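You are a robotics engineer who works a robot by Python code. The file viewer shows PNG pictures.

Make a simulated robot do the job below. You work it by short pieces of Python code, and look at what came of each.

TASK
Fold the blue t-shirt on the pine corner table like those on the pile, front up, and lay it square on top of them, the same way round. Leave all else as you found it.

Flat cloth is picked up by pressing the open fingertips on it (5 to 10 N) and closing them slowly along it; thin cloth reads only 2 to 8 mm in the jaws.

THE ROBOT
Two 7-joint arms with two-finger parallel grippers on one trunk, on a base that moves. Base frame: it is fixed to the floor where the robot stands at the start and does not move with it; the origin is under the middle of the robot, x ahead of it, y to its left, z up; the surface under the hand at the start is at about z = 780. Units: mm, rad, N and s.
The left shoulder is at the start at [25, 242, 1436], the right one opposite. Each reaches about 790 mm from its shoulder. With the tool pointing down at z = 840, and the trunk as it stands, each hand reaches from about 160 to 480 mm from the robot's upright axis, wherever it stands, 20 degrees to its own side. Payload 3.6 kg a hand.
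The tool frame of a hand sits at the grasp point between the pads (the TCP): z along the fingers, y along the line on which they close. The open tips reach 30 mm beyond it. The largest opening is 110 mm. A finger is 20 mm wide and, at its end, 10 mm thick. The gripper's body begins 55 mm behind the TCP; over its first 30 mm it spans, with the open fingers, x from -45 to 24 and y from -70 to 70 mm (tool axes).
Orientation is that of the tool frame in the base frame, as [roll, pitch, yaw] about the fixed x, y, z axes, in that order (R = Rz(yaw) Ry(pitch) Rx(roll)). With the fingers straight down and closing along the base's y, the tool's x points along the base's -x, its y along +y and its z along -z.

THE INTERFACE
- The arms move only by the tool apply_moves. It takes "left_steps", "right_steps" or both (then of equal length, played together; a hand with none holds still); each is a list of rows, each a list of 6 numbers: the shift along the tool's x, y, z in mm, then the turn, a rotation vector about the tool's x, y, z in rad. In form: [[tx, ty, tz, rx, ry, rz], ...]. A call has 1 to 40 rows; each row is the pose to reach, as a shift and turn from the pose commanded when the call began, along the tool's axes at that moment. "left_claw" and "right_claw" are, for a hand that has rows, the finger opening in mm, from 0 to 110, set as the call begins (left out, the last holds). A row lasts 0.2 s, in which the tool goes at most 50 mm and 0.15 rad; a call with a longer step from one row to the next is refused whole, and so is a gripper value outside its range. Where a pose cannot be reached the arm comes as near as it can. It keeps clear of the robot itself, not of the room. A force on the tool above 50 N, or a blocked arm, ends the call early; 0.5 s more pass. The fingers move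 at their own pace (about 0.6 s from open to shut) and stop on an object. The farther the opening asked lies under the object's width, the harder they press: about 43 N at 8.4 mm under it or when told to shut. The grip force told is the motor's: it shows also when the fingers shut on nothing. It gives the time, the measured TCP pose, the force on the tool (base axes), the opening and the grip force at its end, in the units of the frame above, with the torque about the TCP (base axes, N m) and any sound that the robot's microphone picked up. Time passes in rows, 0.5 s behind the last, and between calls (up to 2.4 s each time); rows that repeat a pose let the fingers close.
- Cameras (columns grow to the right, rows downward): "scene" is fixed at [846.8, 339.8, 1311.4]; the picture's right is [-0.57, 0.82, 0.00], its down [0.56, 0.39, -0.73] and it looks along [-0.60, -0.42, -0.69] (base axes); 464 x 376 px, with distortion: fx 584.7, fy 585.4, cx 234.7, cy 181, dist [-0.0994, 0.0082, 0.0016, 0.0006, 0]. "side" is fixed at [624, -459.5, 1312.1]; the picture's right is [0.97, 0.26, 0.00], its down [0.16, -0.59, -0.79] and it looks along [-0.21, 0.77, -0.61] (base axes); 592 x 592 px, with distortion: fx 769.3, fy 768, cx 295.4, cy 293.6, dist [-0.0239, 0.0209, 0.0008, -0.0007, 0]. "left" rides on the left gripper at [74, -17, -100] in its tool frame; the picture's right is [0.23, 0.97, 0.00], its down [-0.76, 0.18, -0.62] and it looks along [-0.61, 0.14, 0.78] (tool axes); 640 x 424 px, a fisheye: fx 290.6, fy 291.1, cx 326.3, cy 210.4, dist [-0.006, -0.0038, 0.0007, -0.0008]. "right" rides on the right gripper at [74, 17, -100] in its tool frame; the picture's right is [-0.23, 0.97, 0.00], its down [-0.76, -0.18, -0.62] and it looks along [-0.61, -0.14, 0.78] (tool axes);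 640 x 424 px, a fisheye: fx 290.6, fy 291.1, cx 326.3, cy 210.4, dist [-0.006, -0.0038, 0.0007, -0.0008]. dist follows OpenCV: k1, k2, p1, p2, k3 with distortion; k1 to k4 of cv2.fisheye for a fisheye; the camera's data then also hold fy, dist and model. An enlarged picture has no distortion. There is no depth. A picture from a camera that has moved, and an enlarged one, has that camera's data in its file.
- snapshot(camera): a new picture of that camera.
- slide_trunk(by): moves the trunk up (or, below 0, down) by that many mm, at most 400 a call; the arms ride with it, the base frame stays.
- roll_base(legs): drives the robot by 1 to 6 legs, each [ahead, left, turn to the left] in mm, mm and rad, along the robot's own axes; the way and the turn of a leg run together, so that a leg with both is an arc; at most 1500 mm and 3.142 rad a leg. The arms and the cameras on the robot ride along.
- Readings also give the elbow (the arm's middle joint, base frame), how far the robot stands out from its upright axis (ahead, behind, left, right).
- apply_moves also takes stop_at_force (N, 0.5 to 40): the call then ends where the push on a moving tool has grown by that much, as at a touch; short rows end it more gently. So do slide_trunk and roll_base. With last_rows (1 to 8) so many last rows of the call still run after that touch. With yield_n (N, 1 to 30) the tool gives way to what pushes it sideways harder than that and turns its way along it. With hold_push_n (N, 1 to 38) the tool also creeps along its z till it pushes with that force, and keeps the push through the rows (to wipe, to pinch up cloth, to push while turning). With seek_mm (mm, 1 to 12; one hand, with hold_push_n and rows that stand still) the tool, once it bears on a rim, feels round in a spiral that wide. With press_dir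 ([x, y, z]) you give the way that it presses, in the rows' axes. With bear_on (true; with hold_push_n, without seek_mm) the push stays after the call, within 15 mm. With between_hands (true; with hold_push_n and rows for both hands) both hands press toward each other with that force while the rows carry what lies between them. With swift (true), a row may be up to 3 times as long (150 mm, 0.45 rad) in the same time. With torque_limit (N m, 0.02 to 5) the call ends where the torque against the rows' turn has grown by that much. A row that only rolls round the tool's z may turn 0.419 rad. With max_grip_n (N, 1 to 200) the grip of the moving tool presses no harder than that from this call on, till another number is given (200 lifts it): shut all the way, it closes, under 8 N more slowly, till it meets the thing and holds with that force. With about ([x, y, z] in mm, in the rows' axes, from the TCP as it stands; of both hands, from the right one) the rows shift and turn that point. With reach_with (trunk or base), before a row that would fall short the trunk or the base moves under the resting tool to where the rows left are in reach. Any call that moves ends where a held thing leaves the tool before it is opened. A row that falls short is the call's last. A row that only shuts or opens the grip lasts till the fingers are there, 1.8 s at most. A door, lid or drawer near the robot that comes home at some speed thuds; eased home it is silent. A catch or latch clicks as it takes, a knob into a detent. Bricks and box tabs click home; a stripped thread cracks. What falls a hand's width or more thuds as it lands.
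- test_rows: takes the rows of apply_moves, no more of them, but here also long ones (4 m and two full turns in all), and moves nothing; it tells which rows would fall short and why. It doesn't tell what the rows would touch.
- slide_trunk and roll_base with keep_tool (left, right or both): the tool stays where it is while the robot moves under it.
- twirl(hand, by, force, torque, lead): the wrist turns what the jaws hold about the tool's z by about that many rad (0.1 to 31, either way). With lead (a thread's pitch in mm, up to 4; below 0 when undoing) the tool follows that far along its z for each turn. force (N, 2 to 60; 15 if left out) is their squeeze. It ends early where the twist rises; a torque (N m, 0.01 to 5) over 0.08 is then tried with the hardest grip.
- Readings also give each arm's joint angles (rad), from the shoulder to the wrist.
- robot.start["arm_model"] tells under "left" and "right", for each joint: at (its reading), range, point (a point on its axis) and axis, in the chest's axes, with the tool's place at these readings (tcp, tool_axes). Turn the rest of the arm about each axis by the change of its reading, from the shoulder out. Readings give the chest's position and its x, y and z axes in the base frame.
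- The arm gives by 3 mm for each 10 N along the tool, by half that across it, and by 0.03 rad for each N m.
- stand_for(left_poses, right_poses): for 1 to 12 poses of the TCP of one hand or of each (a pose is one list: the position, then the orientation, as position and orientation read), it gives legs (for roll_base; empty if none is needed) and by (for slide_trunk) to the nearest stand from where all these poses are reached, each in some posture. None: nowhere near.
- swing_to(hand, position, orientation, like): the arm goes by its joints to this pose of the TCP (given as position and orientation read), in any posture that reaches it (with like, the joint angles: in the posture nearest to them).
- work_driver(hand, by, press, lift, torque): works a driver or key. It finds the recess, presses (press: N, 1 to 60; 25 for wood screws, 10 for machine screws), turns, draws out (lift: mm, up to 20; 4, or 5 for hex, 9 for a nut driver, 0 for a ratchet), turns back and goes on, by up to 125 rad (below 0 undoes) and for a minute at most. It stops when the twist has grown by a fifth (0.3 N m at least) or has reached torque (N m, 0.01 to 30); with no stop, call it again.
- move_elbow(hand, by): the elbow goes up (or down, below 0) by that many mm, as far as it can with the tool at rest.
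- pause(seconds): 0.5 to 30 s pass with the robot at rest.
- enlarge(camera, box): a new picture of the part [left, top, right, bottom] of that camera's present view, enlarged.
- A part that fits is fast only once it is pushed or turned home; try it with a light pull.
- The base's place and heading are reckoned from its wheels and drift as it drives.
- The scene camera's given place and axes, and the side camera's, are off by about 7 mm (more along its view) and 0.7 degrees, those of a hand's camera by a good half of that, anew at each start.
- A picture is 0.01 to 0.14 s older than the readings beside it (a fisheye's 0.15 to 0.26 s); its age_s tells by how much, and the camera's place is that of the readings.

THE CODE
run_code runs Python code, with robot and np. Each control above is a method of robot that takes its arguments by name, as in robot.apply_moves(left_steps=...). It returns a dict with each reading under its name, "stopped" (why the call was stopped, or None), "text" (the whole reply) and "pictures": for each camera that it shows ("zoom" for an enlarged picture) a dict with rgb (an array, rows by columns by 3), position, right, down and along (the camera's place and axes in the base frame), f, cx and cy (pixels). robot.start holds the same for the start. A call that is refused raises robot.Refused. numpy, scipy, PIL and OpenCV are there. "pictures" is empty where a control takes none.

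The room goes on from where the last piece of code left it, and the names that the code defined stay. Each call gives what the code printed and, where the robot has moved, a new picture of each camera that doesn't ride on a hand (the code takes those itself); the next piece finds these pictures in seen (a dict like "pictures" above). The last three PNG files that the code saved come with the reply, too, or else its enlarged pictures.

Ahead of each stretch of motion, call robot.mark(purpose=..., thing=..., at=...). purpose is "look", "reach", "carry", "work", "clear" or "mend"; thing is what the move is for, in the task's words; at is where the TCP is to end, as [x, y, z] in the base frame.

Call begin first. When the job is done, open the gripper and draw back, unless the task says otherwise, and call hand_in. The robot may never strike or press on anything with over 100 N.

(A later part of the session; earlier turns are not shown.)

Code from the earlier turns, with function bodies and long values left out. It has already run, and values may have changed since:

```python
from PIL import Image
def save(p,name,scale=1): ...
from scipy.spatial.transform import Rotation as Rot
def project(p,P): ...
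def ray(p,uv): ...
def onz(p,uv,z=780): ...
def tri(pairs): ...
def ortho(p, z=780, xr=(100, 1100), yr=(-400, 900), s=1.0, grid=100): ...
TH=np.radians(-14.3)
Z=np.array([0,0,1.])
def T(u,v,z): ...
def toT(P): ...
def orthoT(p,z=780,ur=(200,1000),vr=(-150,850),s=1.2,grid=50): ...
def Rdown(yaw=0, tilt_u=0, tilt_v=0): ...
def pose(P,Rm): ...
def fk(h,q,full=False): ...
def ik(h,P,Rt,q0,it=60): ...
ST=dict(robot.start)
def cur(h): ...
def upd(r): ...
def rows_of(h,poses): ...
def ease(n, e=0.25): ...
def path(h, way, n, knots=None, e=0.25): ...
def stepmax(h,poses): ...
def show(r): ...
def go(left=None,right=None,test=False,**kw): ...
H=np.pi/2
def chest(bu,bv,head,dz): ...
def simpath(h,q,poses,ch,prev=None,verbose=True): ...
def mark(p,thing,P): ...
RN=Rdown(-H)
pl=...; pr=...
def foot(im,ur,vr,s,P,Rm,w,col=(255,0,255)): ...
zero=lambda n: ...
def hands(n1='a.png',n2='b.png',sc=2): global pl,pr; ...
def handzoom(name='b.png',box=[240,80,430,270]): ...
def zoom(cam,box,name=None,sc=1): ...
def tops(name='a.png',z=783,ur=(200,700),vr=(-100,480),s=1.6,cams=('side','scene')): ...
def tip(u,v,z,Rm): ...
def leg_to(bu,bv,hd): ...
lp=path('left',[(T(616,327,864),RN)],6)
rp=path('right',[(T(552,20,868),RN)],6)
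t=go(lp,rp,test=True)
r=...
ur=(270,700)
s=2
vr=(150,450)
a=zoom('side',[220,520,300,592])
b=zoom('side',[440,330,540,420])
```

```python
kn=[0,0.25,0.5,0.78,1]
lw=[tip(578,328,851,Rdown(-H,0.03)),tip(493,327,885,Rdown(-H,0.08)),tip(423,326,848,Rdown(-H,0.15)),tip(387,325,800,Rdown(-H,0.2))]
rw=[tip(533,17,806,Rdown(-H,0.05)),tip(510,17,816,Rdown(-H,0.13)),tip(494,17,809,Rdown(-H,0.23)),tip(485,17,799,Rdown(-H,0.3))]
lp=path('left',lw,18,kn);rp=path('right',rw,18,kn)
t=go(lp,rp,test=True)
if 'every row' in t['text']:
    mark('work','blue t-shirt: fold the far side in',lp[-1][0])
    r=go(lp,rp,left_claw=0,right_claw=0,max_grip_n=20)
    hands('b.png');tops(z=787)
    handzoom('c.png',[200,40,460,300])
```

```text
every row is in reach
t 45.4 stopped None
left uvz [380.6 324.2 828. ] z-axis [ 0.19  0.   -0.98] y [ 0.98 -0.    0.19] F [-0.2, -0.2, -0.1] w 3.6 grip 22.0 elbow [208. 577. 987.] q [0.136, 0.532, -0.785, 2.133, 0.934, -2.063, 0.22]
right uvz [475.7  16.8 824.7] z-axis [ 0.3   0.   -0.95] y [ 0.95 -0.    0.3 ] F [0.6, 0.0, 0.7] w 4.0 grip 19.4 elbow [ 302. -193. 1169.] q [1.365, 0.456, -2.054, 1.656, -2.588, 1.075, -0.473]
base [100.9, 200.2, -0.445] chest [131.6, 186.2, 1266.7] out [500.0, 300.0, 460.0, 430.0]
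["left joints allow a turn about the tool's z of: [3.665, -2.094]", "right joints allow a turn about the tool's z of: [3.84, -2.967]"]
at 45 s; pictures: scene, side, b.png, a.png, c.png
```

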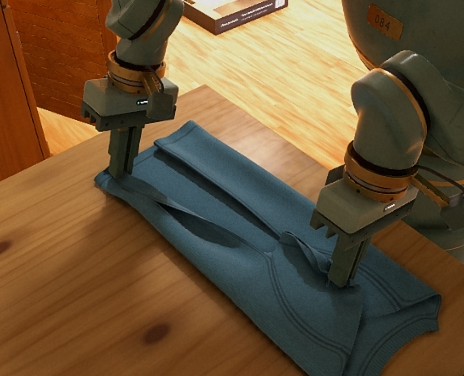

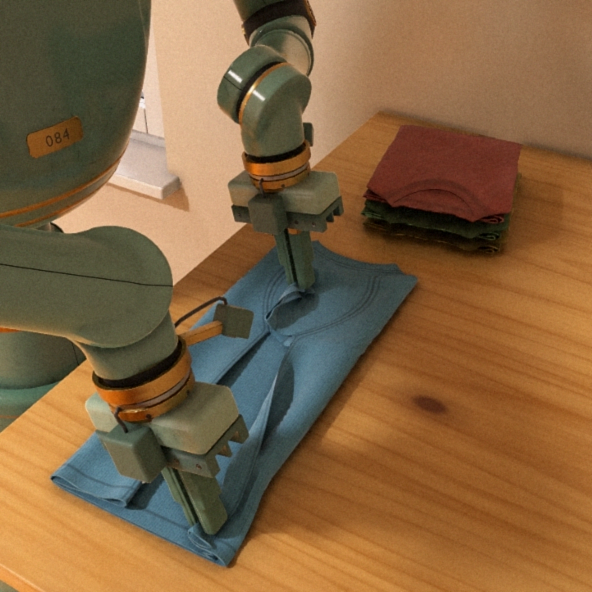

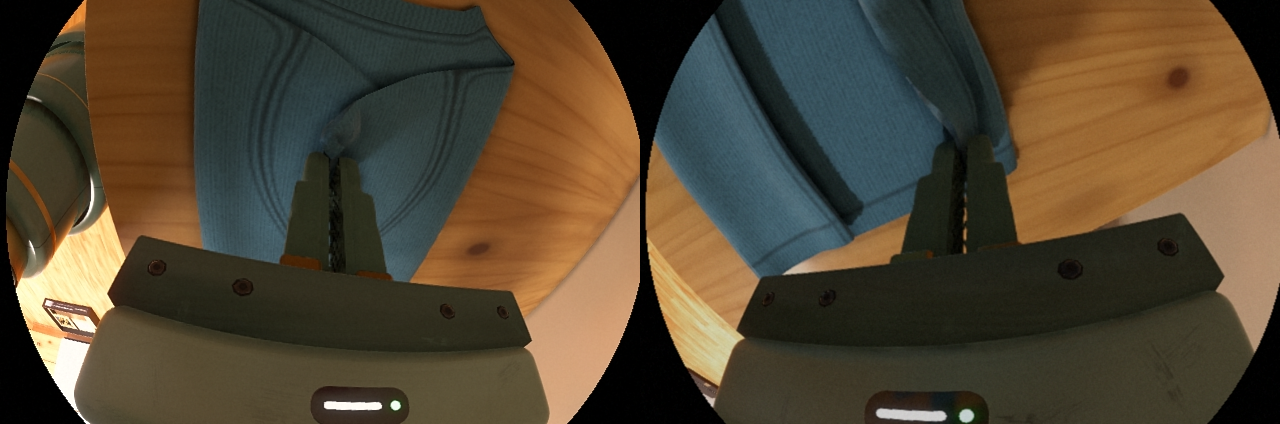

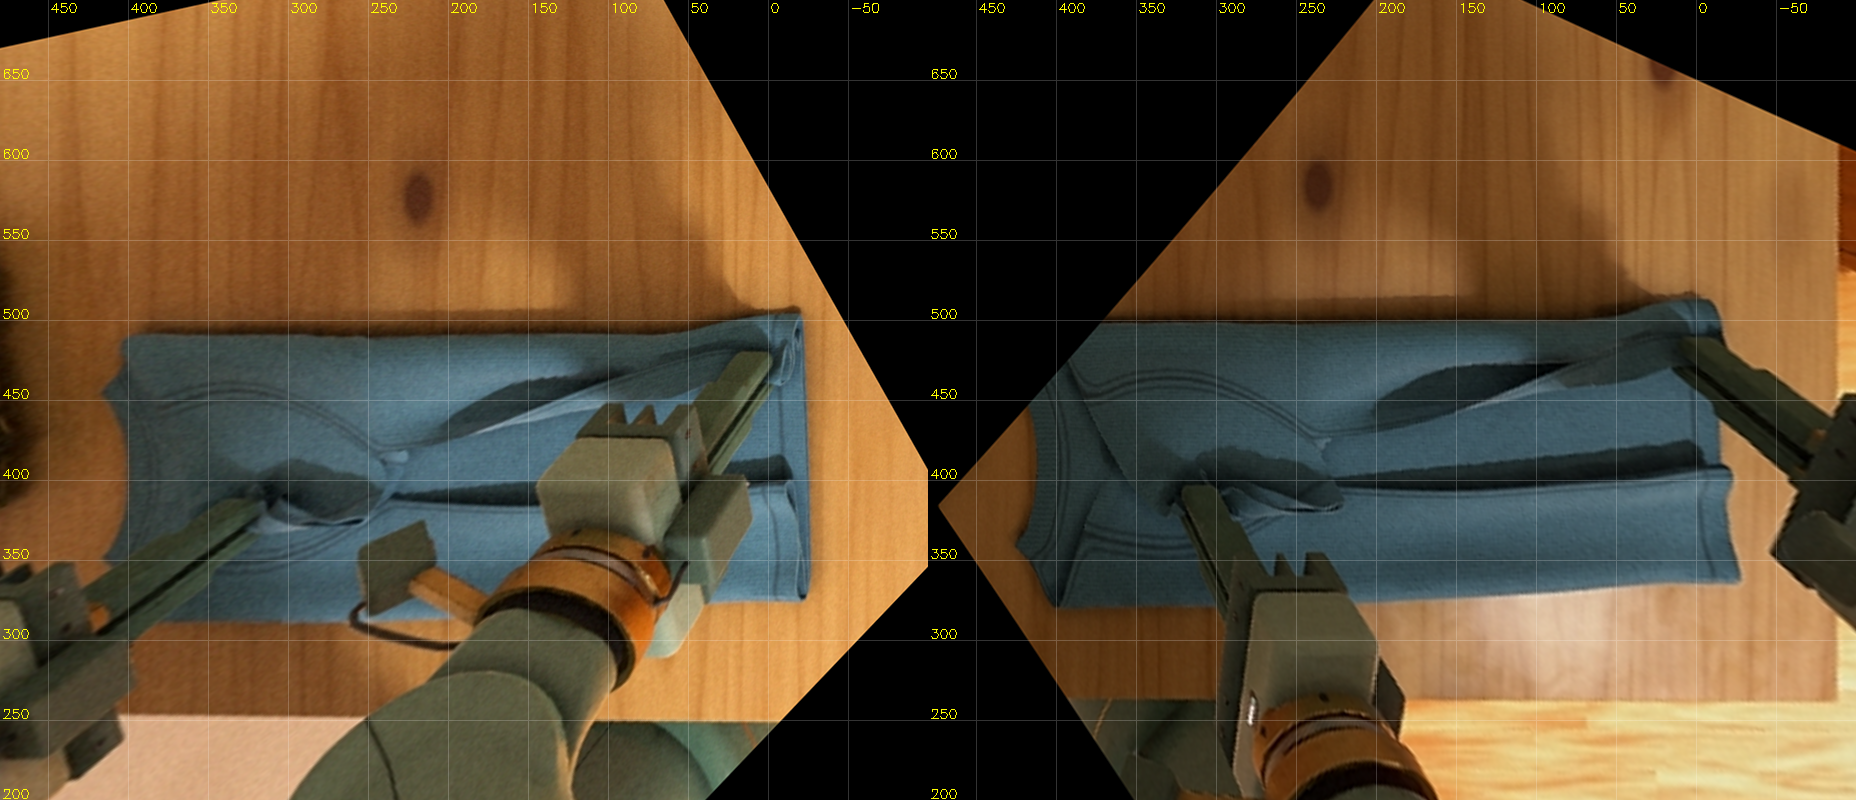

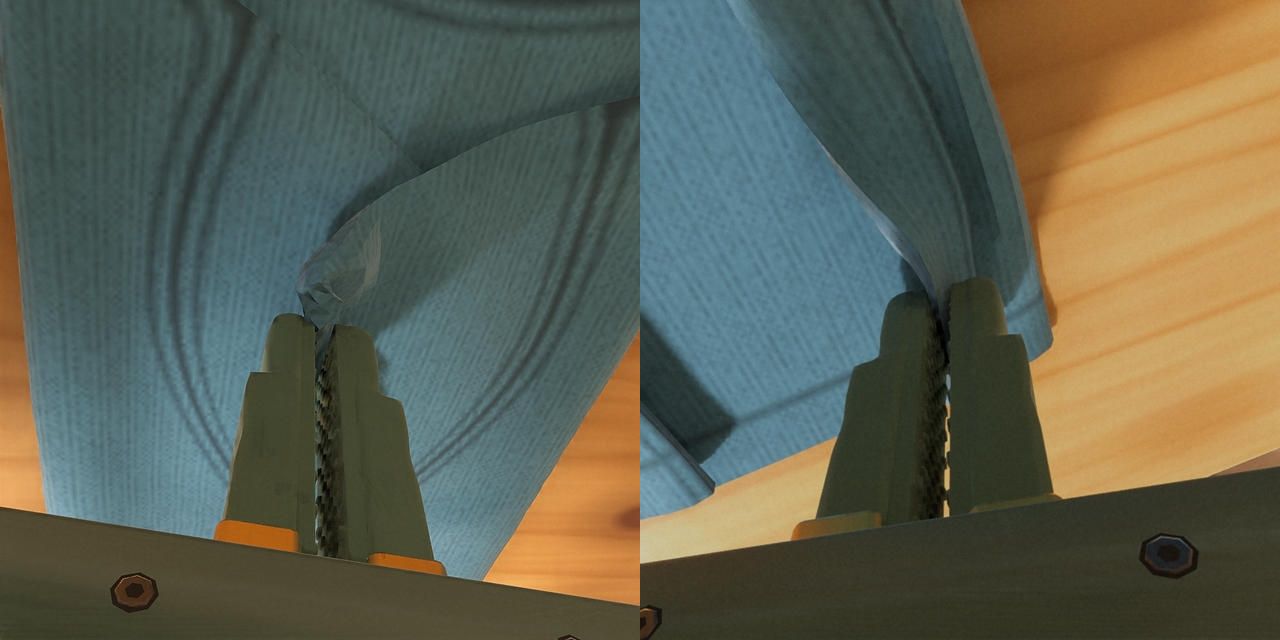

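```python
def padpose(u,v,z,Rm,w,sg=1):
    # pose with the tip edge of the pad on the tool's sg*y side at u,v,z
    return (T(u,v,z)-30*Rm[:,2]-sg*w/2*Rm[:,1],Rm)
r=go(right=path('right',[tip(469,17,799,Rdown(-H,0.3))],3))
lp=[tip(387,325,801,Rdown(-H,a)) for a in (0.17,0.06,-0.07,-0.2)]
rp=[tip(469,17,800,Rdown(-H,a)) for a in (0.24,0.1,-0.04,-0.18)]
n=9
for i in range(1,n+1):
    s=i/n
    lp.append(padpose(414+(338-414)*s,324,795-2.5*min(1,2*s),Rdown(-H,-0.25),56))
    rp.append(padpose(486+(444-486)*s,17,796-4*min(1,2*s),Rdown(-H,-0.3),36))
for du,dz,a in [(-6,10,0.04),(-8,32,0.14),(-6,55,0.24),(-2,70,0.25)]:
    lp.append(padpose(338+du,324,792.5+dz,Rdown(-H,-0.25+a),56))
    rp.append(padpose(444+du,17,792+dz,Rdown(-H,-0.3+a),36))
print(stepmax('left',lp),stepmax('right',rp))
t=go(lp,rp,test=True)
if 'every row' in t['text']:
    mark('clear','blue t-shirt, far side: let go and smooth the edge',lp[-1][0])
    r=go(lp,rp,left_claw=56,right_claw=36)
    hands('b.png');tops(z=787)
```

```text
t 46.6 stopped None
left uvz [380.9 324.2 827.8] z-axis [ 0.19  0.   -0.98] y [ 0.98 -0.    0.19] F [-0.3, -0.1, 0.0] w 3.6 grip 21.5 elbow [209. 577. 987.] q [0.136, 0.532, -0.785, 2.131, 0.934, -2.063, 0.22]
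right uvz [460.1  16.5 827.7] z-axis [ 0.3  -0.01 -0.96] y [ 0.96 -0.    0.3 ] F [0.8, -0.2, 0.2] w 4.0 grip 18.9 elbow [ 299. -198. 1171.] q [1.372, 0.476, -2.068, 1.723, -2.627, 1.114, -0.442]
base [100.9, 200.2, -0.445] chest [131.5, 186.3, 1266.7] out [480.0, 300.0, 460.0, 440.0]
["right joints allow a turn about the tool's z of: [3.84, -2.967]"]
(np.float64(20.442526645077184), 0.13000000000000003) (np.float64(21.573016507932532), 0.14000000000000004)
every row is in reach
t 50.4 stopped None
left uvz [306.9 324.2 891.9] z-axis [ 0.01 -0.   -1.  ] y [ 1.   -0.    0.01] F [-0.2, -0.1, -0.1] w 56.0 grip 0.0 elbow [ 234.  593. 1002.] q [0.232, 0.614, -0.908, 2.407, 1.513, -2.515, 0.784]
right uvz [425.9  17.2 892.8] z-axis [-0.05 -0.   -1.  ] y [ 1.   -0.   -0.05] F [0.3, -0.2, 0.3] w 36.0 grip 0.0 elbow [ 311. -203. 1224.] q [1.56, 0.482, -2.053, 1.773, -2.091, 1.297, -0.784]
base [100.9, 200.2, -0.445] chest [131.5, 186.2, 1266.5] out [470.0, 300.0, 480.0, 440.0]
["left joints allow a turn about the tool's z of: [3.84, -2.269]", "right joints allow a turn about the tool's z of: [4.363, -2.269]"]
at 50 s; pictures: scene, side, b.png, a.png
```

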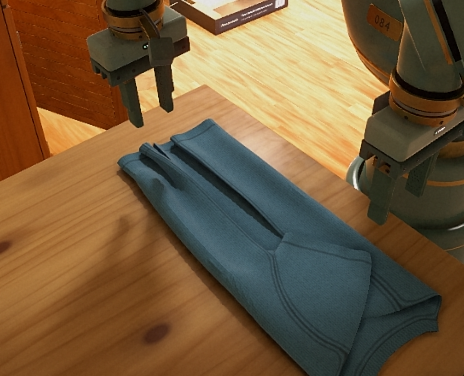

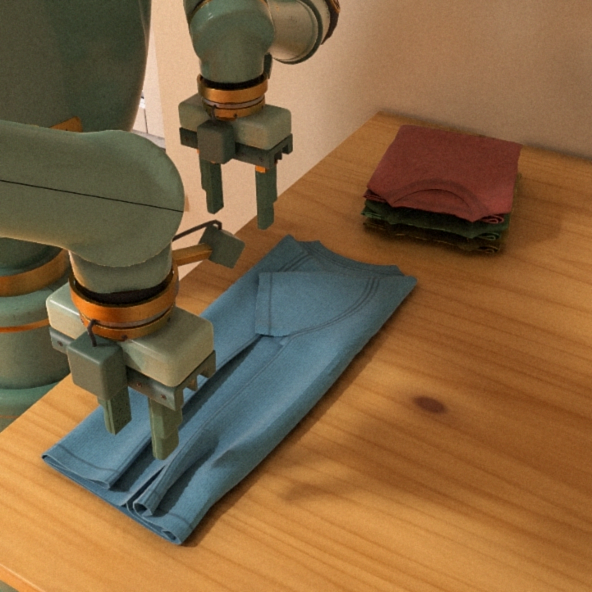

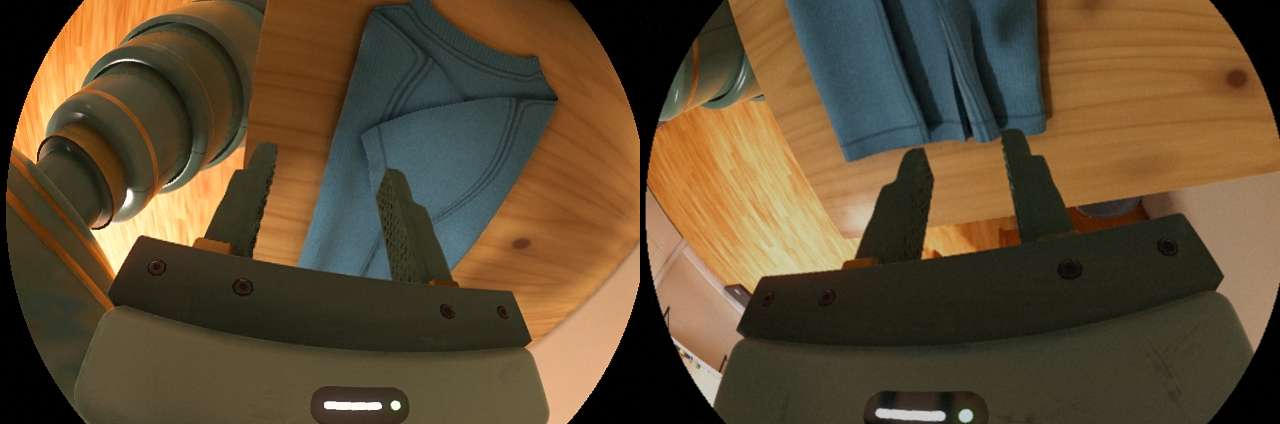

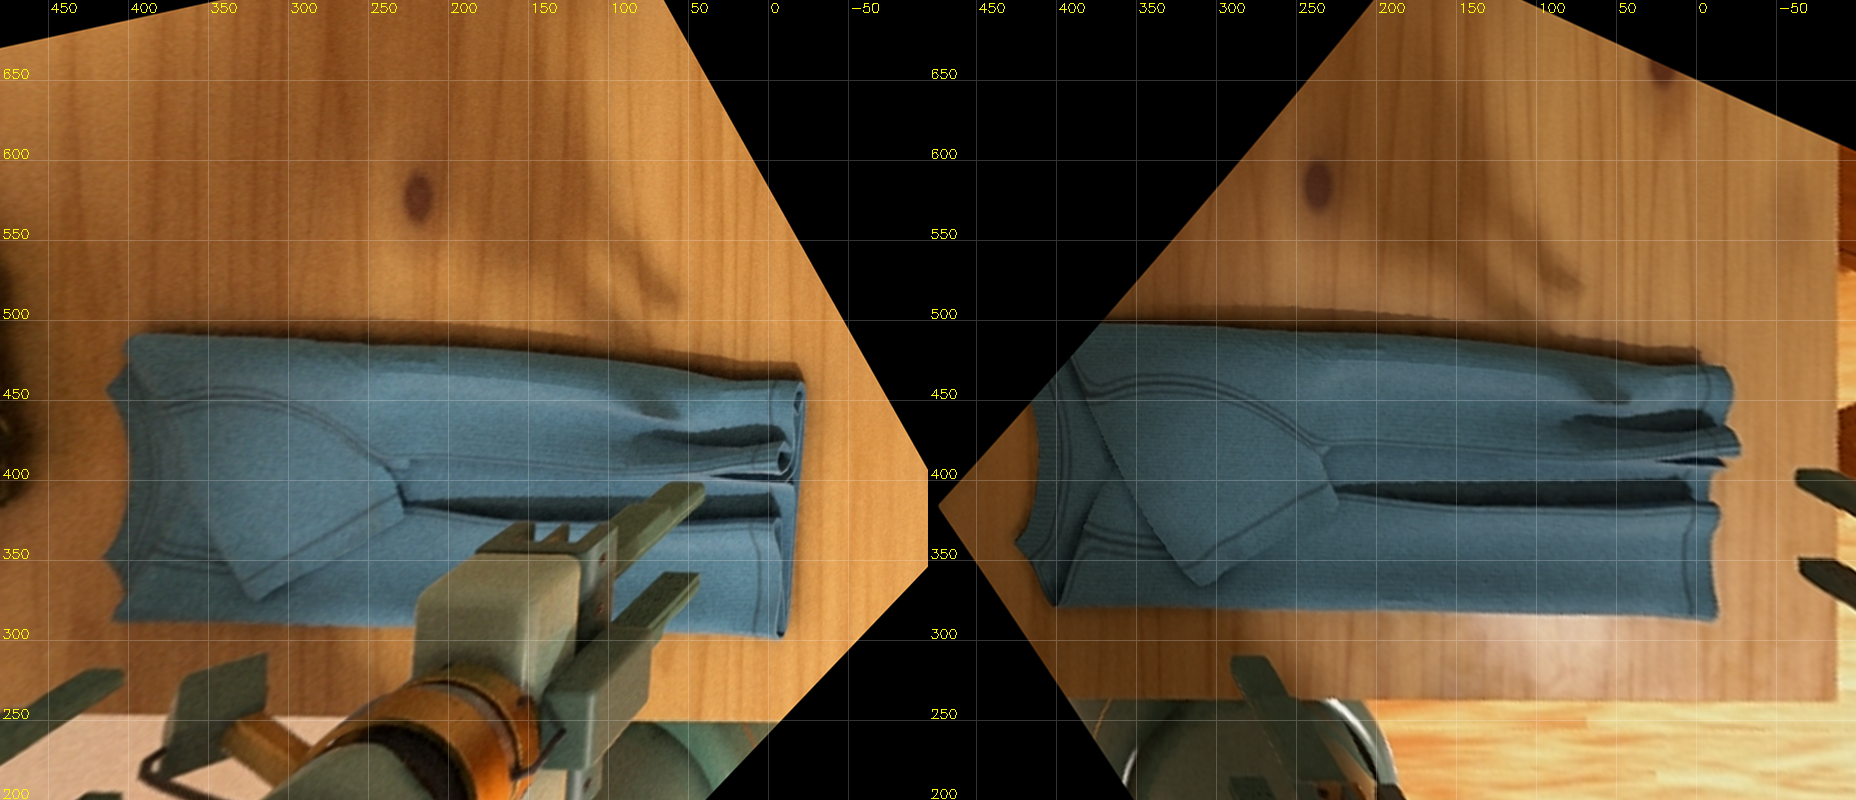

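```python
a=zoom('side',[95,450,215,570],'a.png',1.6)
b=zoom('scene',[105,105,235,215],'b.png',2)
c=zoom('right',[190,20,430,200],'c.png',1.5)
```

```text
at 50 s; pictures: a.png, b.png, c.png
```

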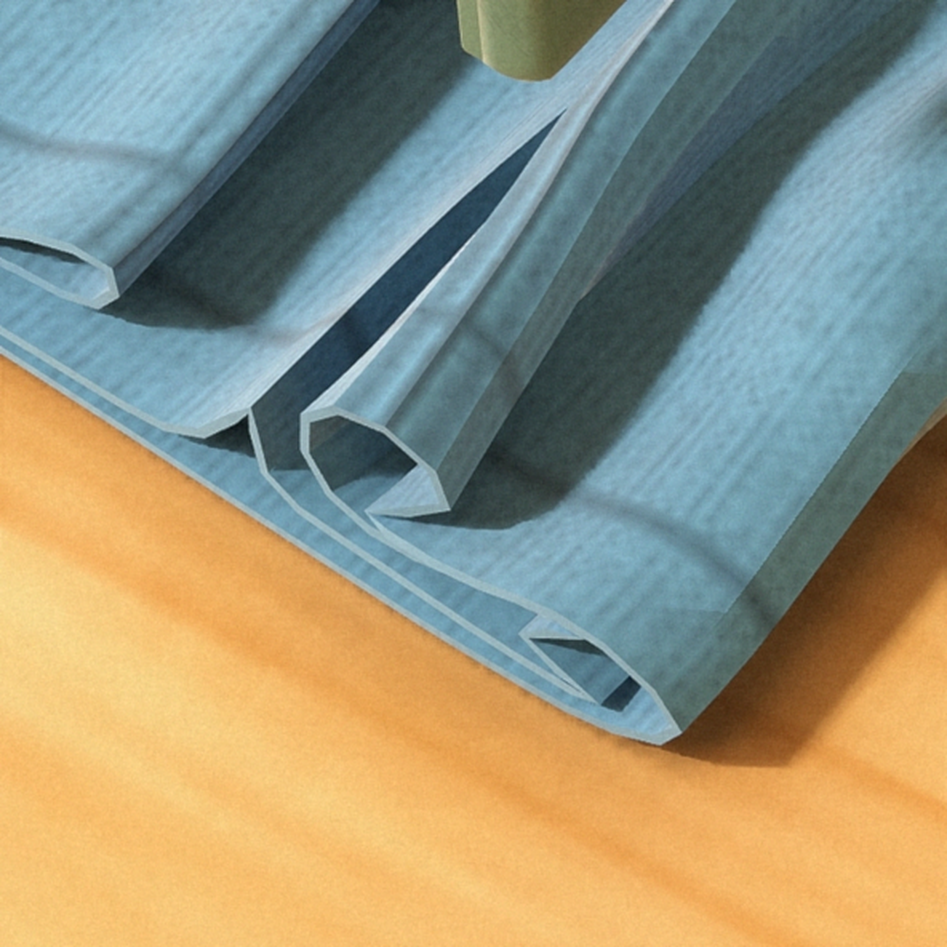

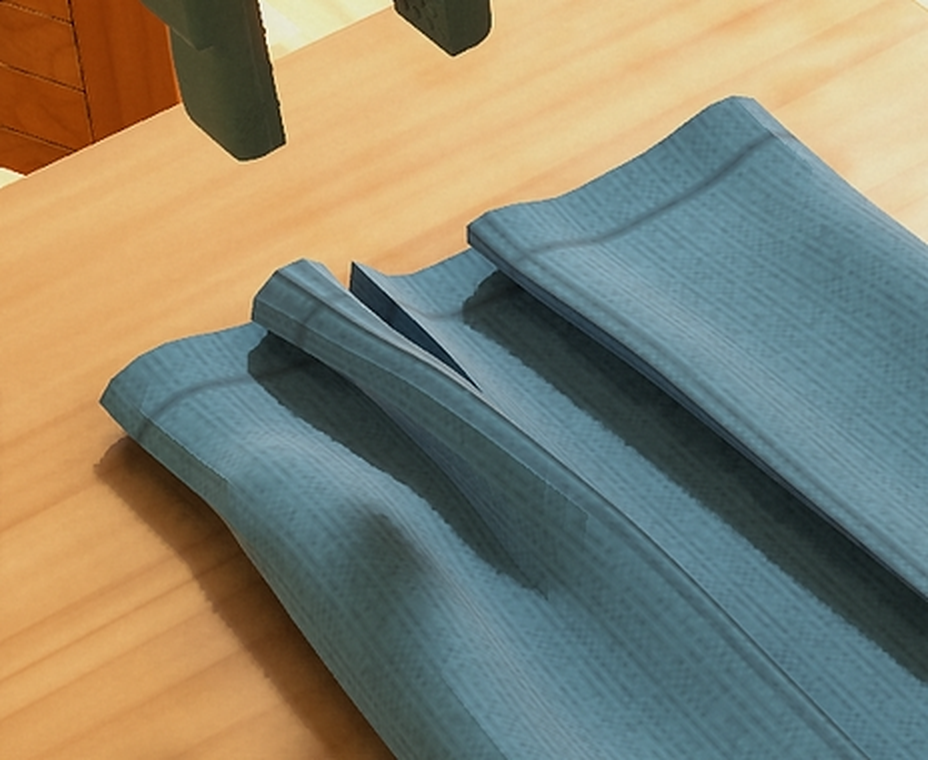

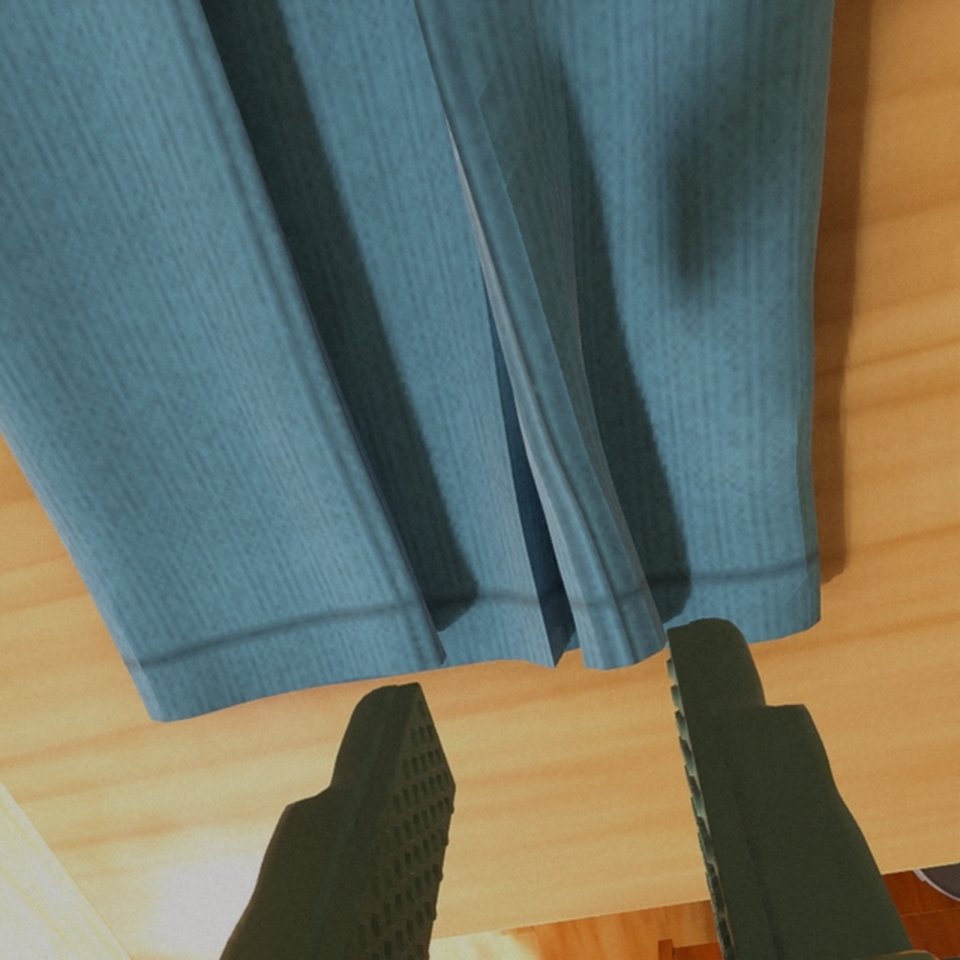

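```python
X,er=tri([(a,(340/1.6,410/1.6)),(b,(302/2,260/2))]);print('roll top',np.round(toT(X),1),np.round(er,1))
X,er=tri([(a,(250/1.6,412/1.6)),(b,(353/2,263/2))]);print('ruck top',np.round(toT(X),1),np.round(er,1))
X,er=tri([(a,(680/1.6,737/1.6)),(b,(100/2,400/2))]);print('far corner',np.round(toT(X),1),np.round(er,1))
X,er=tri([(a,(108/1.6,268/1.6)),(b,(470/2,224/2))]);print('near flap edge',np.round(toT(X),1),np.round(er,1))
Image.fromarray(np.hstack([orthoT(pr,795,(280,520),(-40,160),3,25),orthoT(pr,802,(280,520),(-40,160),3,25)])).save('a.png')
Image.fromarray(orthoT(pl,787,(270,530),(150,470),3,25)).save('b.png')
```

```text
roll top [419.7 -14.  800.3] [3.8 3.8]
ruck top [407.5 -14.7 792.7] [4.1 4.1]
far corner [465.5 -20.2 784.8] [3.8 3.8]
near flap edge [383.   -8.2 793.9] [3.9 3.9]
at 50 s; pictures: a.png, b.png
```

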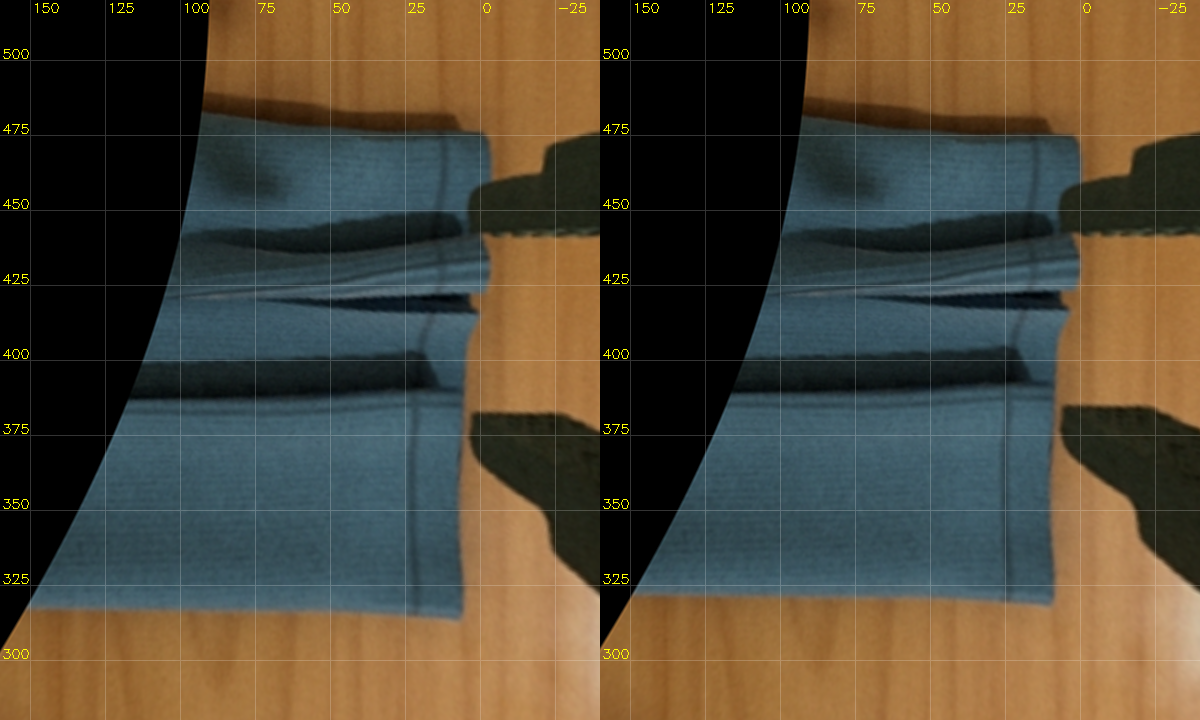

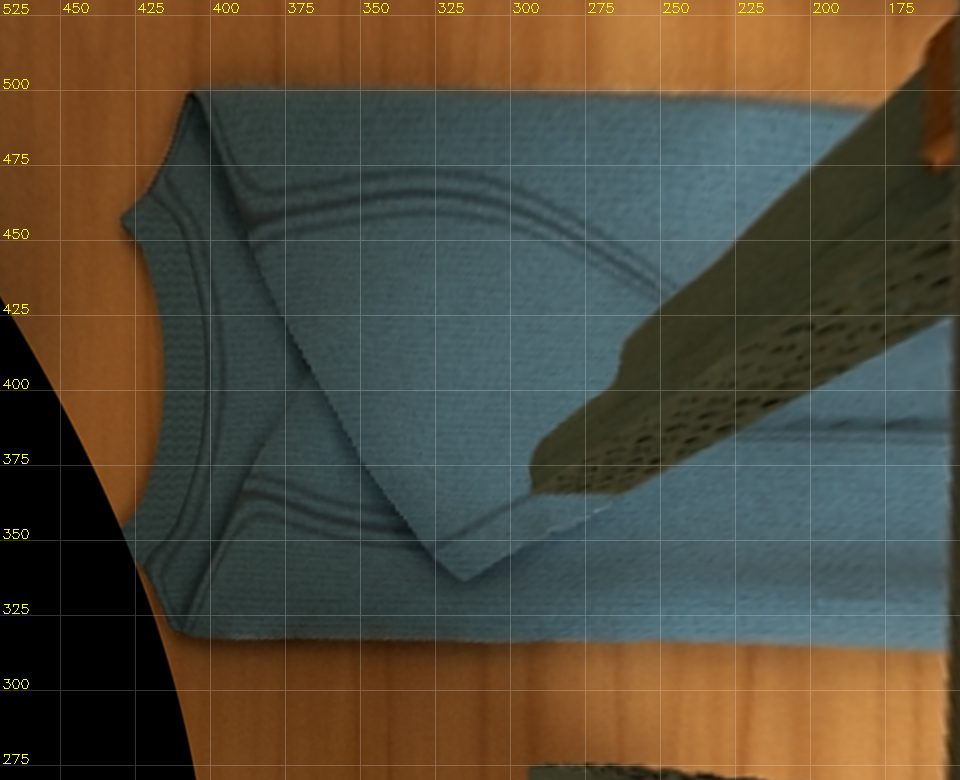

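```python
def chest_now(dz=0):
    return np.array(ST['chest position'])+[0,0,dz],np.array(ST['chest axes']).T
PI=np.pi
def halving(u,yaw,tu=0):
    return [(T(u,388,870),Rdown(yaw,tu)),(T(u,388,815),Rdown(yaw,tu)),(T(u,320,915),Rdown(yaw,tu,0.05)),(T(u-5,215,958),Rdown(yaw,tu,0.1)),(T(u-10,110,915),Rdown(yaw,tu,0.2)),(T(u-10,65,835),Rdown(yaw,tu,0.3)),(T(u-10,-20,835),Rdown(yaw,tu,-0.25))]
for dz in (0,-50):
  for (ul,yl),(ur_,yr) in [((484,-PI+1e-3),(333,0)),((333,0),(484,-PI+1e-3))]:
    print('dz',dz,'left u',ul)
    simpath('left',ST['left_joint angles'],halving(ul,yl),chest_now(dz))
    simpath('right',ST['right_joint angles'],halving(ur_,yr),chest_now(dz))
for (ul,yl),(ur_,yr) in [((484,-PI+1e-3),(333,0)),((333,0),(484,-PI+1e-3))]:
    go(halving(ul,yl),halving(ur_,yr),test=True)
```

```text
dz 0 left u 484
  left [484. 388. 870.] err 0.0 0.0 q [ 0.42  0.65 -0.61  1.89  1.5  -2.18 -1.49] elbow [ 287.  598. 1029.]
  left [484. 388. 815.] err 0.0 0.0 q [ 0.36  0.59 -0.61  1.75  1.29 -1.99 -1.68] elbow [ 271.  584. 1012.]
  left [484. 320. 915.] err 0.0 0.0 q [ 0.64  0.52 -0.79  1.9   1.73 -2.49 -1.09] elbow [ 336.  550. 1037.]
  left [479. 215. 958.] err 0.0 0.0 q [ 0.95  0.3  -1.07  1.74  1.96 -2.6  -0.73] elbow [ 397.  465. 1077.]
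  left [474. 110. 915.] err 0.0 0.0 q [ 0.93 -0.11 -1.08  1.24  1.63 -2.52 -0.89] elbow [ 370.  341. 1072.]
  left [474.  65. 835.] err 6.9 0.01 q [ 1.11 -0.37 -1.57  0.6   1.6  -1.86 -1.3 ] elbow [ 355.  264. 1118.]
  left [474. -20. 835.] err 0.0 0.0 q [ 1.08 -0.32 -1.51  0.67  1.47 -1.25 -1.59] elbow [ 361.  278. 1111.]
  right [333. 388. 870.] err 29.9 0.07 q [ 1.06 -0.35 -1.75  1.33 -2.64  1.7  -2.09] elbow [ 306.   60. 1101.]
  right [333. 388. 815.] err 33.5 0.08 q [ 0.96 -0.35 -1.81  1.21 -2.64  1.56 -2.09] elbow [ 289.   63. 1079.]
  right [333. 320. 915.] err 0.0 0.0 q [ 1.1  -0.23 -1.65  1.56 -2.73  1.91 -2.15] elbow [ 319.   21. 1106.]
  right [328. 215. 958.] err 0.0 0.0 q [ 1.18  0.13 -1.57  2.   -2.68  1.97 -2.14] elbow [ 324.  -92. 1120.]
  right [323. 110. 915.] err 0.0 0.0 q [ 1.03  0.55 -1.54  2.18 -2.67  1.72 -2.26] elbow [ 252. -208. 1102.]
  right [323.  65. 835.] err 0.0 0.0 q [ 0.83  0.71 -1.5   2.02 -2.6   1.36 -2.41] elbow [ 189. -240. 1079.]
  right [323. -20. 835.] err 0.0 0.0 q [ 1.2   0.62 -1.94  2.02 -2.81  1.76 -2.27] elbow [ 257. -229. 1137.]
dz 0 left u 333
  left [333. 388. 870.] err 0.0 0.0 q [-0.02  0.69 -0.56  2.36  1.36 -2.29  1.9 ] elbow [ 182.  631. 1014.]
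  left [333. 388. 815.] err 0.0 0.0 q [-0.08  0.65 -0.58  2.2   1.1  -2.04  1.67] elbow [ 162.  622. 1006.]
  left [333. 320. 915.] err 0.0 0.0 q [ 0.38  0.58 -0.91  2.37  1.87 -2.79  2.63] elbow [ 271.  576. 1008.]
  left [328. 215. 958.] err 0.0 0.0 q [ 0.99  0.32 -1.4   2.18  2.07 -2.56  2.95] elbow [ 399.  468. 1079.]
  left [323. 110. 915.] err 0.0 0.0 q [ 0.92 -0.06 -1.44  1.68  1.96 -2.6   2.88] elbow [ 367.  355. 1061.]
  left [323.  65. 835.] err 0.0 0.0 q [ 0.73 -0.29 -1.37  1.17  1.48 -2.42  2.47] elbow [ 299.  297. 1036.]
  left [323. -20. 835.] err 0.0 0.0 q [ 0.69 -0.23 -1.34  1.28  1.05 -1.66  2.04] elbow [ 300.  315. 1025.]
  right [484. 388. 870.] err 69.6 0.11 q [ 1.28 -0.36 -1.78  0.99 -2.22  1.45  0.8 ] elbow [ 336.   55. 1156.]
  right [484. 388. 815.] err 92.0 0.1 q [ 1.21 -0.36 -1.79  0.92 -2.22  1.45  0.73] elbow [ 327.   56. 1137.]
  right [484. 320. 915.] err 8.9 0.02 q [ 1.28 -0.36 -1.64  0.93 -2.36  1.63  0.66] elbow [ 337.   55. 1158.]
  right [479. 215. 958.] err 0.0 0.0 q [ 1.36  0.02 -1.59  1.41 -2.33  1.69  0.69] elbow [ 352.  -63. 1175.]
  right [474. 110. 915.] err 0.0 0.0 q [ 1.24  0.36 -1.55  1.59 -2.3   1.53  0.59] elbow [ 310. -162. 1145.]
  right [474.  65. 835.] err 0.0 0.0 q [ 1.06  0.45 -1.51  1.44 -2.23  1.3   0.41] elbow [ 273. -181. 1102.]
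  right [474. -20. 835.] err 0.0 0.0 q [ 1.27  0.39 -1.82  1.44 -2.53  1.63  0.53] elbow [ 306. -172. 1145.]
dz -50 left u 484
  left [484. 388. 870.] err 0.0 0.0 q [ 0.46  0.64 -0.53  1.99  1.74 -2.47 -1.27] elbow [296. 594. 982.]
  left [484. 388. 815.] err 0.0 0.0 q [ 0.33  0.53 -0.46  1.88  1.45 -2.31 -1.53] elbow [267. 573. 954.]
  left [484. 320. 915.] err 0.0 0.0 q [ 0.78  0.57 -0.83  1.98  2.01 -2.64 -0.86] elbow [ 362.  558. 1016.]
  left [479. 215. 958.] err 0.0 0.0 q [ 1.11  0.33 -1.13  1.79  2.19 -2.65 -0.58] elbow [ 423.  469. 1068.]
  left [474. 110. 915.] err 0.0 0.0 q [ 1.06 -0.08 -1.14  1.32  1.94 -2.67 -0.66] elbow [ 396.  347. 1052.]
  left [474.  65. 835.] err 0.0 0.0 q [ 1.01 -0.37 -1.14  0.73  1.38 -2.24 -1.16] elbow [ 349.  267. 1056.]
  left [474. -20. 835.] err 0.0 0.0 q [ 0.95 -0.29 -1.08  0.89  1.21 -1.62 -1.47] elbow [ 352.  289. 1037.]
  right [333. 388. 870.] err 30.7 0.07 q [ 1.15 -0.35 -1.7   1.44 -2.61  1.8  -2.08] elbow [ 322.   55. 1075.]
  right [333. 388. 815.] err 31.7 0.07 q [ 1.07 -0.35 -1.78  1.33 -2.61  1.66 -2.07] elbow [ 308.   58. 1053.]
  right [333. 320. 915.] err 0.0 0.0 q [ 1.27 -0.24 -1.65  1.64 -2.56  1.9  -2.06] elbow [ 342.   21. 1103.]
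  right [328. 215. 958.] err 0.0 0.0 q [ 1.34  0.11 -1.55  2.06 -2.51  1.95 -2.05] elbow [ 345.  -92. 1119.]
  right [323. 110. 915.] err 0.0 0.0 q [ 1.21  0.55 -1.56  2.26 -2.53  1.73 -2.18] elbow [ 275. -213. 1093.]
  right [323.  65. 835.] err 0.0 0.0 q [ 0.99  0.75 -1.57  2.15 -2.52  1.41 -2.32] elbow [ 209. -253. 1063.]
  right [323. -20. 835.] err 0.0 0.0 q [ 1.26  0.66 -1.87  2.15 -2.79  1.9  -2.33] elbow [ 257. -241. 1107.]
dz -50 left u 333
  left [333. 388. 870.] err 1.3 0.0 q [ 0.19  0.83 -0.68  2.48  1.63 -2.39  2.18] elbow [234. 651. 995.]
  left [333. 388. 815.] err 0.0 0.0 q [ 0.03  0.75 -0.64  2.35  1.33 -2.2   1.9 ] elbow [196. 641. 974.]
  left [333. 320. 915.] err 0.0 0.0 q [ 0.73  0.67 -1.12  2.46  2.07 -2.66  2.81] elbow [ 343.  585. 1014.]
  left [328. 215. 958.] err 0.0 0.0 q [ 1.26  0.31 -1.48  2.23  2.18 -2.37  2.96] elbow [ 438.  459. 1099.]
  left [323. 110. 915.] err 0.0 0.0 q [ 1.19 -0.06 -1.55  1.75  2.12 -2.4   2.9 ] elbow [ 411.  347. 1078.]
  left [323.  65. 835.] err 0.0 0.0 q [ 0.98 -0.26 -1.55  1.31  1.85 -2.4   2.67] elbow [ 352.  296. 1032.]
  left [323. -20. 835.] err 0.0 0.0 q [ 0.81 -0.21 -1.37  1.41  1.22 -1.79  2.21] elbow [327. 315. 995.]
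  right [484. 388. 870.] err 67.9 0.11 q [ 1.38 -0.33 -1.73  1.09 -2.19  1.52  0.82] elbow [ 347.   44. 1132.]
  right [484. 388. 815.] err 87.2 0.1 q [ 1.3  -0.33 -1.76  1.02 -2.19  1.52  0.75] elbow [ 340.   45. 1111.]
  right [484. 320. 915.] err 11.2 0.03 q [ 1.42 -0.33 -1.66  1.03 -2.24  1.67  0.71] elbow [ 351.   44. 1145.]
  right [479. 215. 958.] err 0.0 0.0 q [ 1.5   0.03 -1.6   1.46 -2.21  1.71  0.72] elbow [ 361.  -67. 1166.]
  right [474. 110. 915.] err 0.0 0.0 q [ 1.38  0.38 -1.58  1.67 -2.2   1.56  0.63] elbow [ 321. -171. 1134.]
  right [474.  65. 835.] err 0.0 0.0 q [ 1.19  0.49 -1.56  1.57 -2.16  1.34  0.48] elbow [ 284. -198. 1087.]
  right [474. -20. 835.] err 0.0 0.0 q [ 1.42  0.42 -1.88  1.57 -2.44  1.67  0.56] elbow [ 314. -184. 1137.]
left hand would fall short: row 6 (row 6: joint 2 at its end (1 is at the shoulder); short by 4.0 mm and 0.0 rad; the last pose is in reach with the trunk moved by -250.0 mm; with reach_with the robot looks for a place from which the rows are in reach)
right hand would fall short: row 1, 2, 3, 4 (row 1: the arm would meet the robot's body; short by 27.0 mm and 0.105 rad; another posture of the arm reaches the last pose; with reach_with the robot looks for a place from which the rows are in reach)
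right hand would fall short: row 1, 2, 3 (row 1: joint 2 at its end (1 is at the shoulder); short by 77.0 mm and 0.314 rad; another posture of the arm reaches the last pose; with reach_with the robot looks for a place from which the rows are in reach)
at 50 s; pictures: scene, side
```

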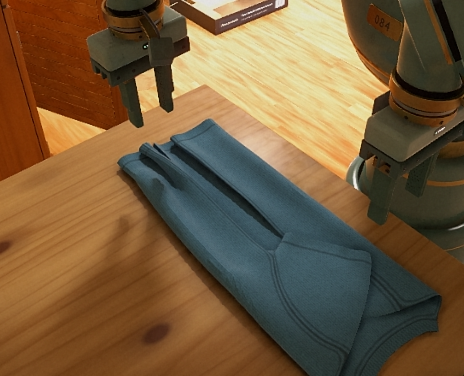

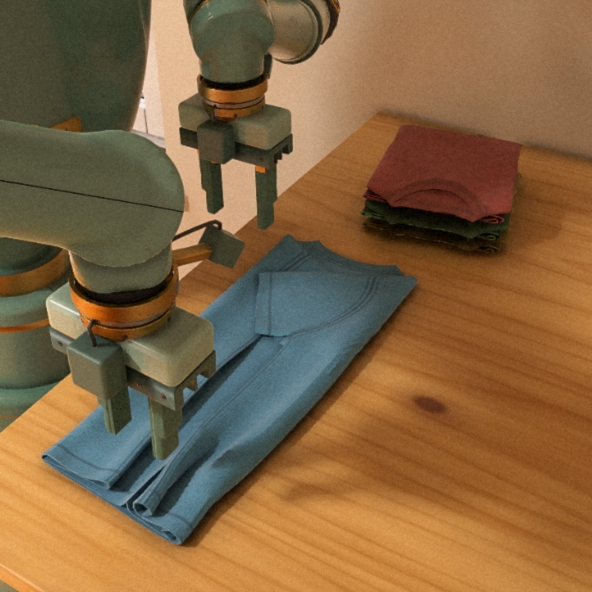

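```python
def virt(poses,bu,bv,hd,dz=0):
    x,y,h=ST['robot x, y, heading'];Rr=Rot.from_rotvec(Z*(h-hd)).as_matrix()
    return [(np.array([x,y,0])+Rr@(P-T(bu,bv,0))-dz*Z,Rr@Rm) for P,Rm in poses]
def halving2(u,yaw,tu=0,te=0.15):
    return [(T(u,388,870),Rdown(yaw,tu)),(T(u,388,813),Rdown(yaw,tu)),(T(u,320,915),Rdown(yaw,tu,0.0)),(T(u-5,215,958),Rdown(yaw,tu,0.0)),(T(u-10,110,915),Rdown(yaw,tu,te/2)),(T(u-10,68,835),Rdown(yaw,tu,te)),(T(u-10,-20,835),Rdown(yaw,tu,-0.25))]
import re
def short(t): return re.sub(r'; with reach_with[^)]*','',t).replace('(1 is at the shoulder)','')
for bu,bv,hd,dz in [(50,220,0.0,0),(50,220,0.0,-50),(50,280,-0.15,-30),(50,300,-0.2,-30),(30,300,-0.25,-40),(50,250,-0.1,-30),(50,330,-0.35,-30),(50,200,0.1,-50)]:
    lp=virt(halving2(484,-PI+1e-3),bu,bv,TH+hd,dz);rp=virt(halving2(333,0),bu,bv,TH+hd,dz)
    r=robot.test_rows(left_steps=rows_of('left',lp),right_steps=rows_of('right',rp))
    print((bu,bv,hd,dz),short(r['text']))
```

```text
(50, 220, 0.0, 0) left hand would fall short: row 6, 7 (row 6: joint 2 at its end ; short by 40.0 mm and 0.035 rad; the last pose is in reach with the trunk moved by -300.0 mm)
right hand would fall short: row 4, 5 (row 4: the arm would meet the robot's body; short by 12.0 mm and 0.0 rad; another posture of the arm reaches the last pose)
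(50, 220, 0.0, -50) left hand would fall short: row 6, 7 (row 6: joint 2 at its end ; short by 23.0 mm and 0.017 rad; the last pose is in reach with the trunk moved by -300.0 mm)
right hand would fall short: row 4, 5 (row 4: the arm would meet the robot's body; short by 53.0 mm and 0.0 rad; another posture of the arm reaches the last pose)
(50, 280, -0.15, -30) left hand would fall short: row 6, 7 (row 6: joint 2 at its end ; short by 40.0 mm and 0.035 rad; the last pose is in reach with the trunk moved by -300.0 mm)
right hand would fall short: row 4, 5 (row 4: the arm would meet the robot's body; short by 75.0 mm and 0.0 rad; another posture of the arm reaches the last pose)
(50, 300, -0.2, -30) left hand would fall short: row 6, 7 (row 6: joint 2 at its end ; short by 44.0 mm and 0.035 rad; the last pose is in reach with the trunk moved by -250.0 mm)
right hand would fall short: row 4, 5 (row 4: the arm would meet the robot's body; short by 79.0 mm and 0.0 rad; another posture of the arm reaches the last pose)
(30, 300, -0.25, -40) left hand would fall short: row 6, 7 (row 6: joint 2 at its end ; short by 32.0 mm and 0.035 rad; the last pose is in reach with the trunk moved by -200.0 mm)
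(50, 250, -0.1, -30) left hand would fall short: row 6, 7 (row 6: the arm would meet the other arm; short by 57.0 mm and 0.052 rad; the last pose is in reach with the trunk moved by -300.0 mm)
right hand would fall short: row 4, 5, 6 (row 4: the arm would meet the robot's body; short by 60.0 mm and 0.0 rad; another posture of the arm reaches the last pose)
(50, 330, -0.35, -30) left hand would fall short: row 6, 7 (row 6: joint 2 at its end ; short by 23.0 mm and 0.017 rad; the last pose is in reach with the trunk moved by -150.0 mm)
(50, 200, 0.1, -50) left hand would fall short: row 5, 6, 7 (row 5: the arm would meet the other arm; short by 34.0 mm and 0.017 rad; no clear posture reaches the last pose from here; it does with the base 71.0 mm ahead and -71.0 to the left and the trunk moved by -150.0)
right hand would fall short: row 1, 4, 5 (row 1: the arm would meet the other arm; short by 86.0 mm and 0.367 rad; another posture of the arm reaches the last pose)
at 50 s; pictures: scene, side
```

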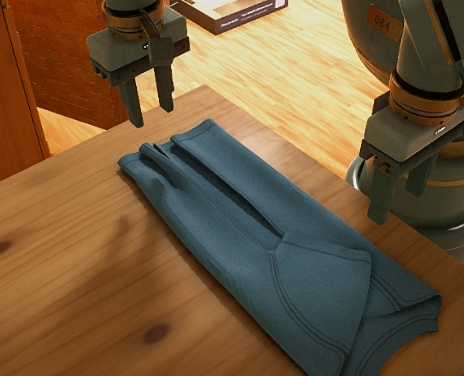

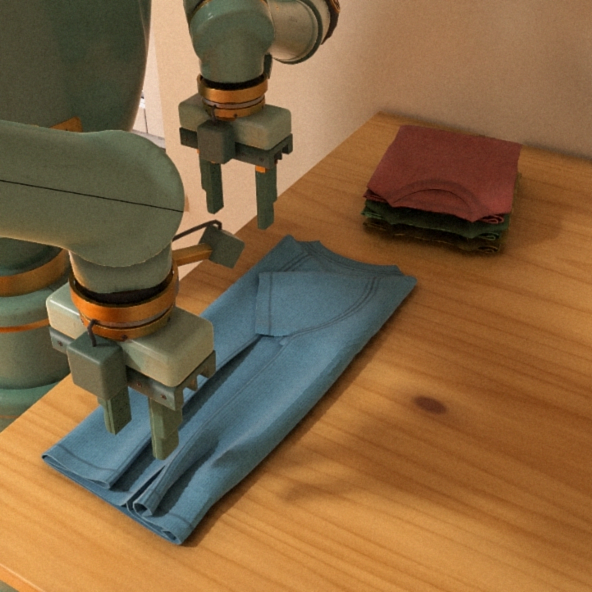

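```python
import itertools,time
t0=time.time()
for bu,bv,hd,dz in itertools.product((0,25),(300,340,380),(-0.3,-0.45,-0.6),(-40,)):
    lp=virt(halving2(484,-PI+1e-3),bu,bv,TH+hd,dz);rp=virt(halving2(333,0),bu,bv,TH+hd,dz)
    r=robot.test_rows(left_steps=rows_of('left',lp),right_steps=rows_of('right',rp))
    print((bu,bv,hd,dz),re.sub(r'rad;[^)]*','rad',short(r['text'])).replace('\n',' | ').replace('hand would fall short',''))
print(time.time()-t0)
```

```text
(0, 300, -0.3, -40) left : row 6, 7 (row 6: joint 2 at its end ; short by 33.0 mm and 0.035 rad)
(0, 300, -0.45, -40) right : row 1, 2, 3 (row 1: joint 2, 5 at its end ; short by 26.0 mm and 0.122 rad)
(0, 300, -0.6, -40) right : row 1, 2, 3 (row 1: joint 2 at its end ; short by 69.0 mm and 0.314 rad)
(0, 340, -0.3, -40) left : row 6, 7 (row 6: joint 2 at its end ; short by 78.0 mm and 0.07 rad)
(0, 340, -0.45, -40) left : row 6, 7 (row 6: joint 2 at its end ; short by 27.0 mm and 0.017 rad)
(0, 340, -0.6, -40) right : row 1, 2, 3 (row 1: joint 2 at its end ; short by 32.0 mm and 0.157 rad)
(0, 380, -0.3, -40) left : row 5, 6, 7 (row 5: joint 2 at its end ; short by 27.0 mm and 0.017 rad)
(0, 380, -0.45, -40) left : row 6, 7 (row 6: joint 2 at its end ; short by 72.0 mm and 0.052 rad)
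(0, 380, -0.6, -40) left : row 6, 7 (row 6: the arm is stretched; short by 26.0 mm and 0.017 rad)
(25, 300, -0.3, -40) left : row 6, 7 (row 6: joint 2 at its end ; short by 18.0 mm and 0.017 rad)
(25, 300, -0.45, -40) right : row 1, 2 (row 1: joint 2 at its end ; short by 16.0 mm and 0.07 rad)
(25, 300, -0.6, -40) right : row 1, 2, 3 (row 1: joint 2, 5 at its end ; short by 57.0 mm and 0.262 rad)
(25, 340, -0.3, -40) left : row 6, 7 (row 6: joint 2 at its end ; short by 65.0 mm and 0.052 rad)
(25, 340, -0.45, -40) left : row 6, 7 (row 6: joint 2 at its end ; short by 11.0 mm and 0.017 rad)
(25, 340, -0.6, -40) right : row 1, 2 (row 1: joint 2, 5 at its end ; short by 18.0 mm and 0.087 rad)
(25, 380, -0.3, -40) left : row 5, 6, 7 (row 5: joint 2 at its end ; short by 17.0 mm and 0.017 rad)
(25, 380, -0.45, -40) left : row 6, 7 (row 6: joint 2 at its end ; short by 57.0 mm and 0.052 rad)
(25, 380, -0.6, -40) left : row 6, 7 (row 6: the arm is stretched; short by 11.0 mm and 0.017 rad)
13.371910333633423
at 50 s; pictures: scene, side
```

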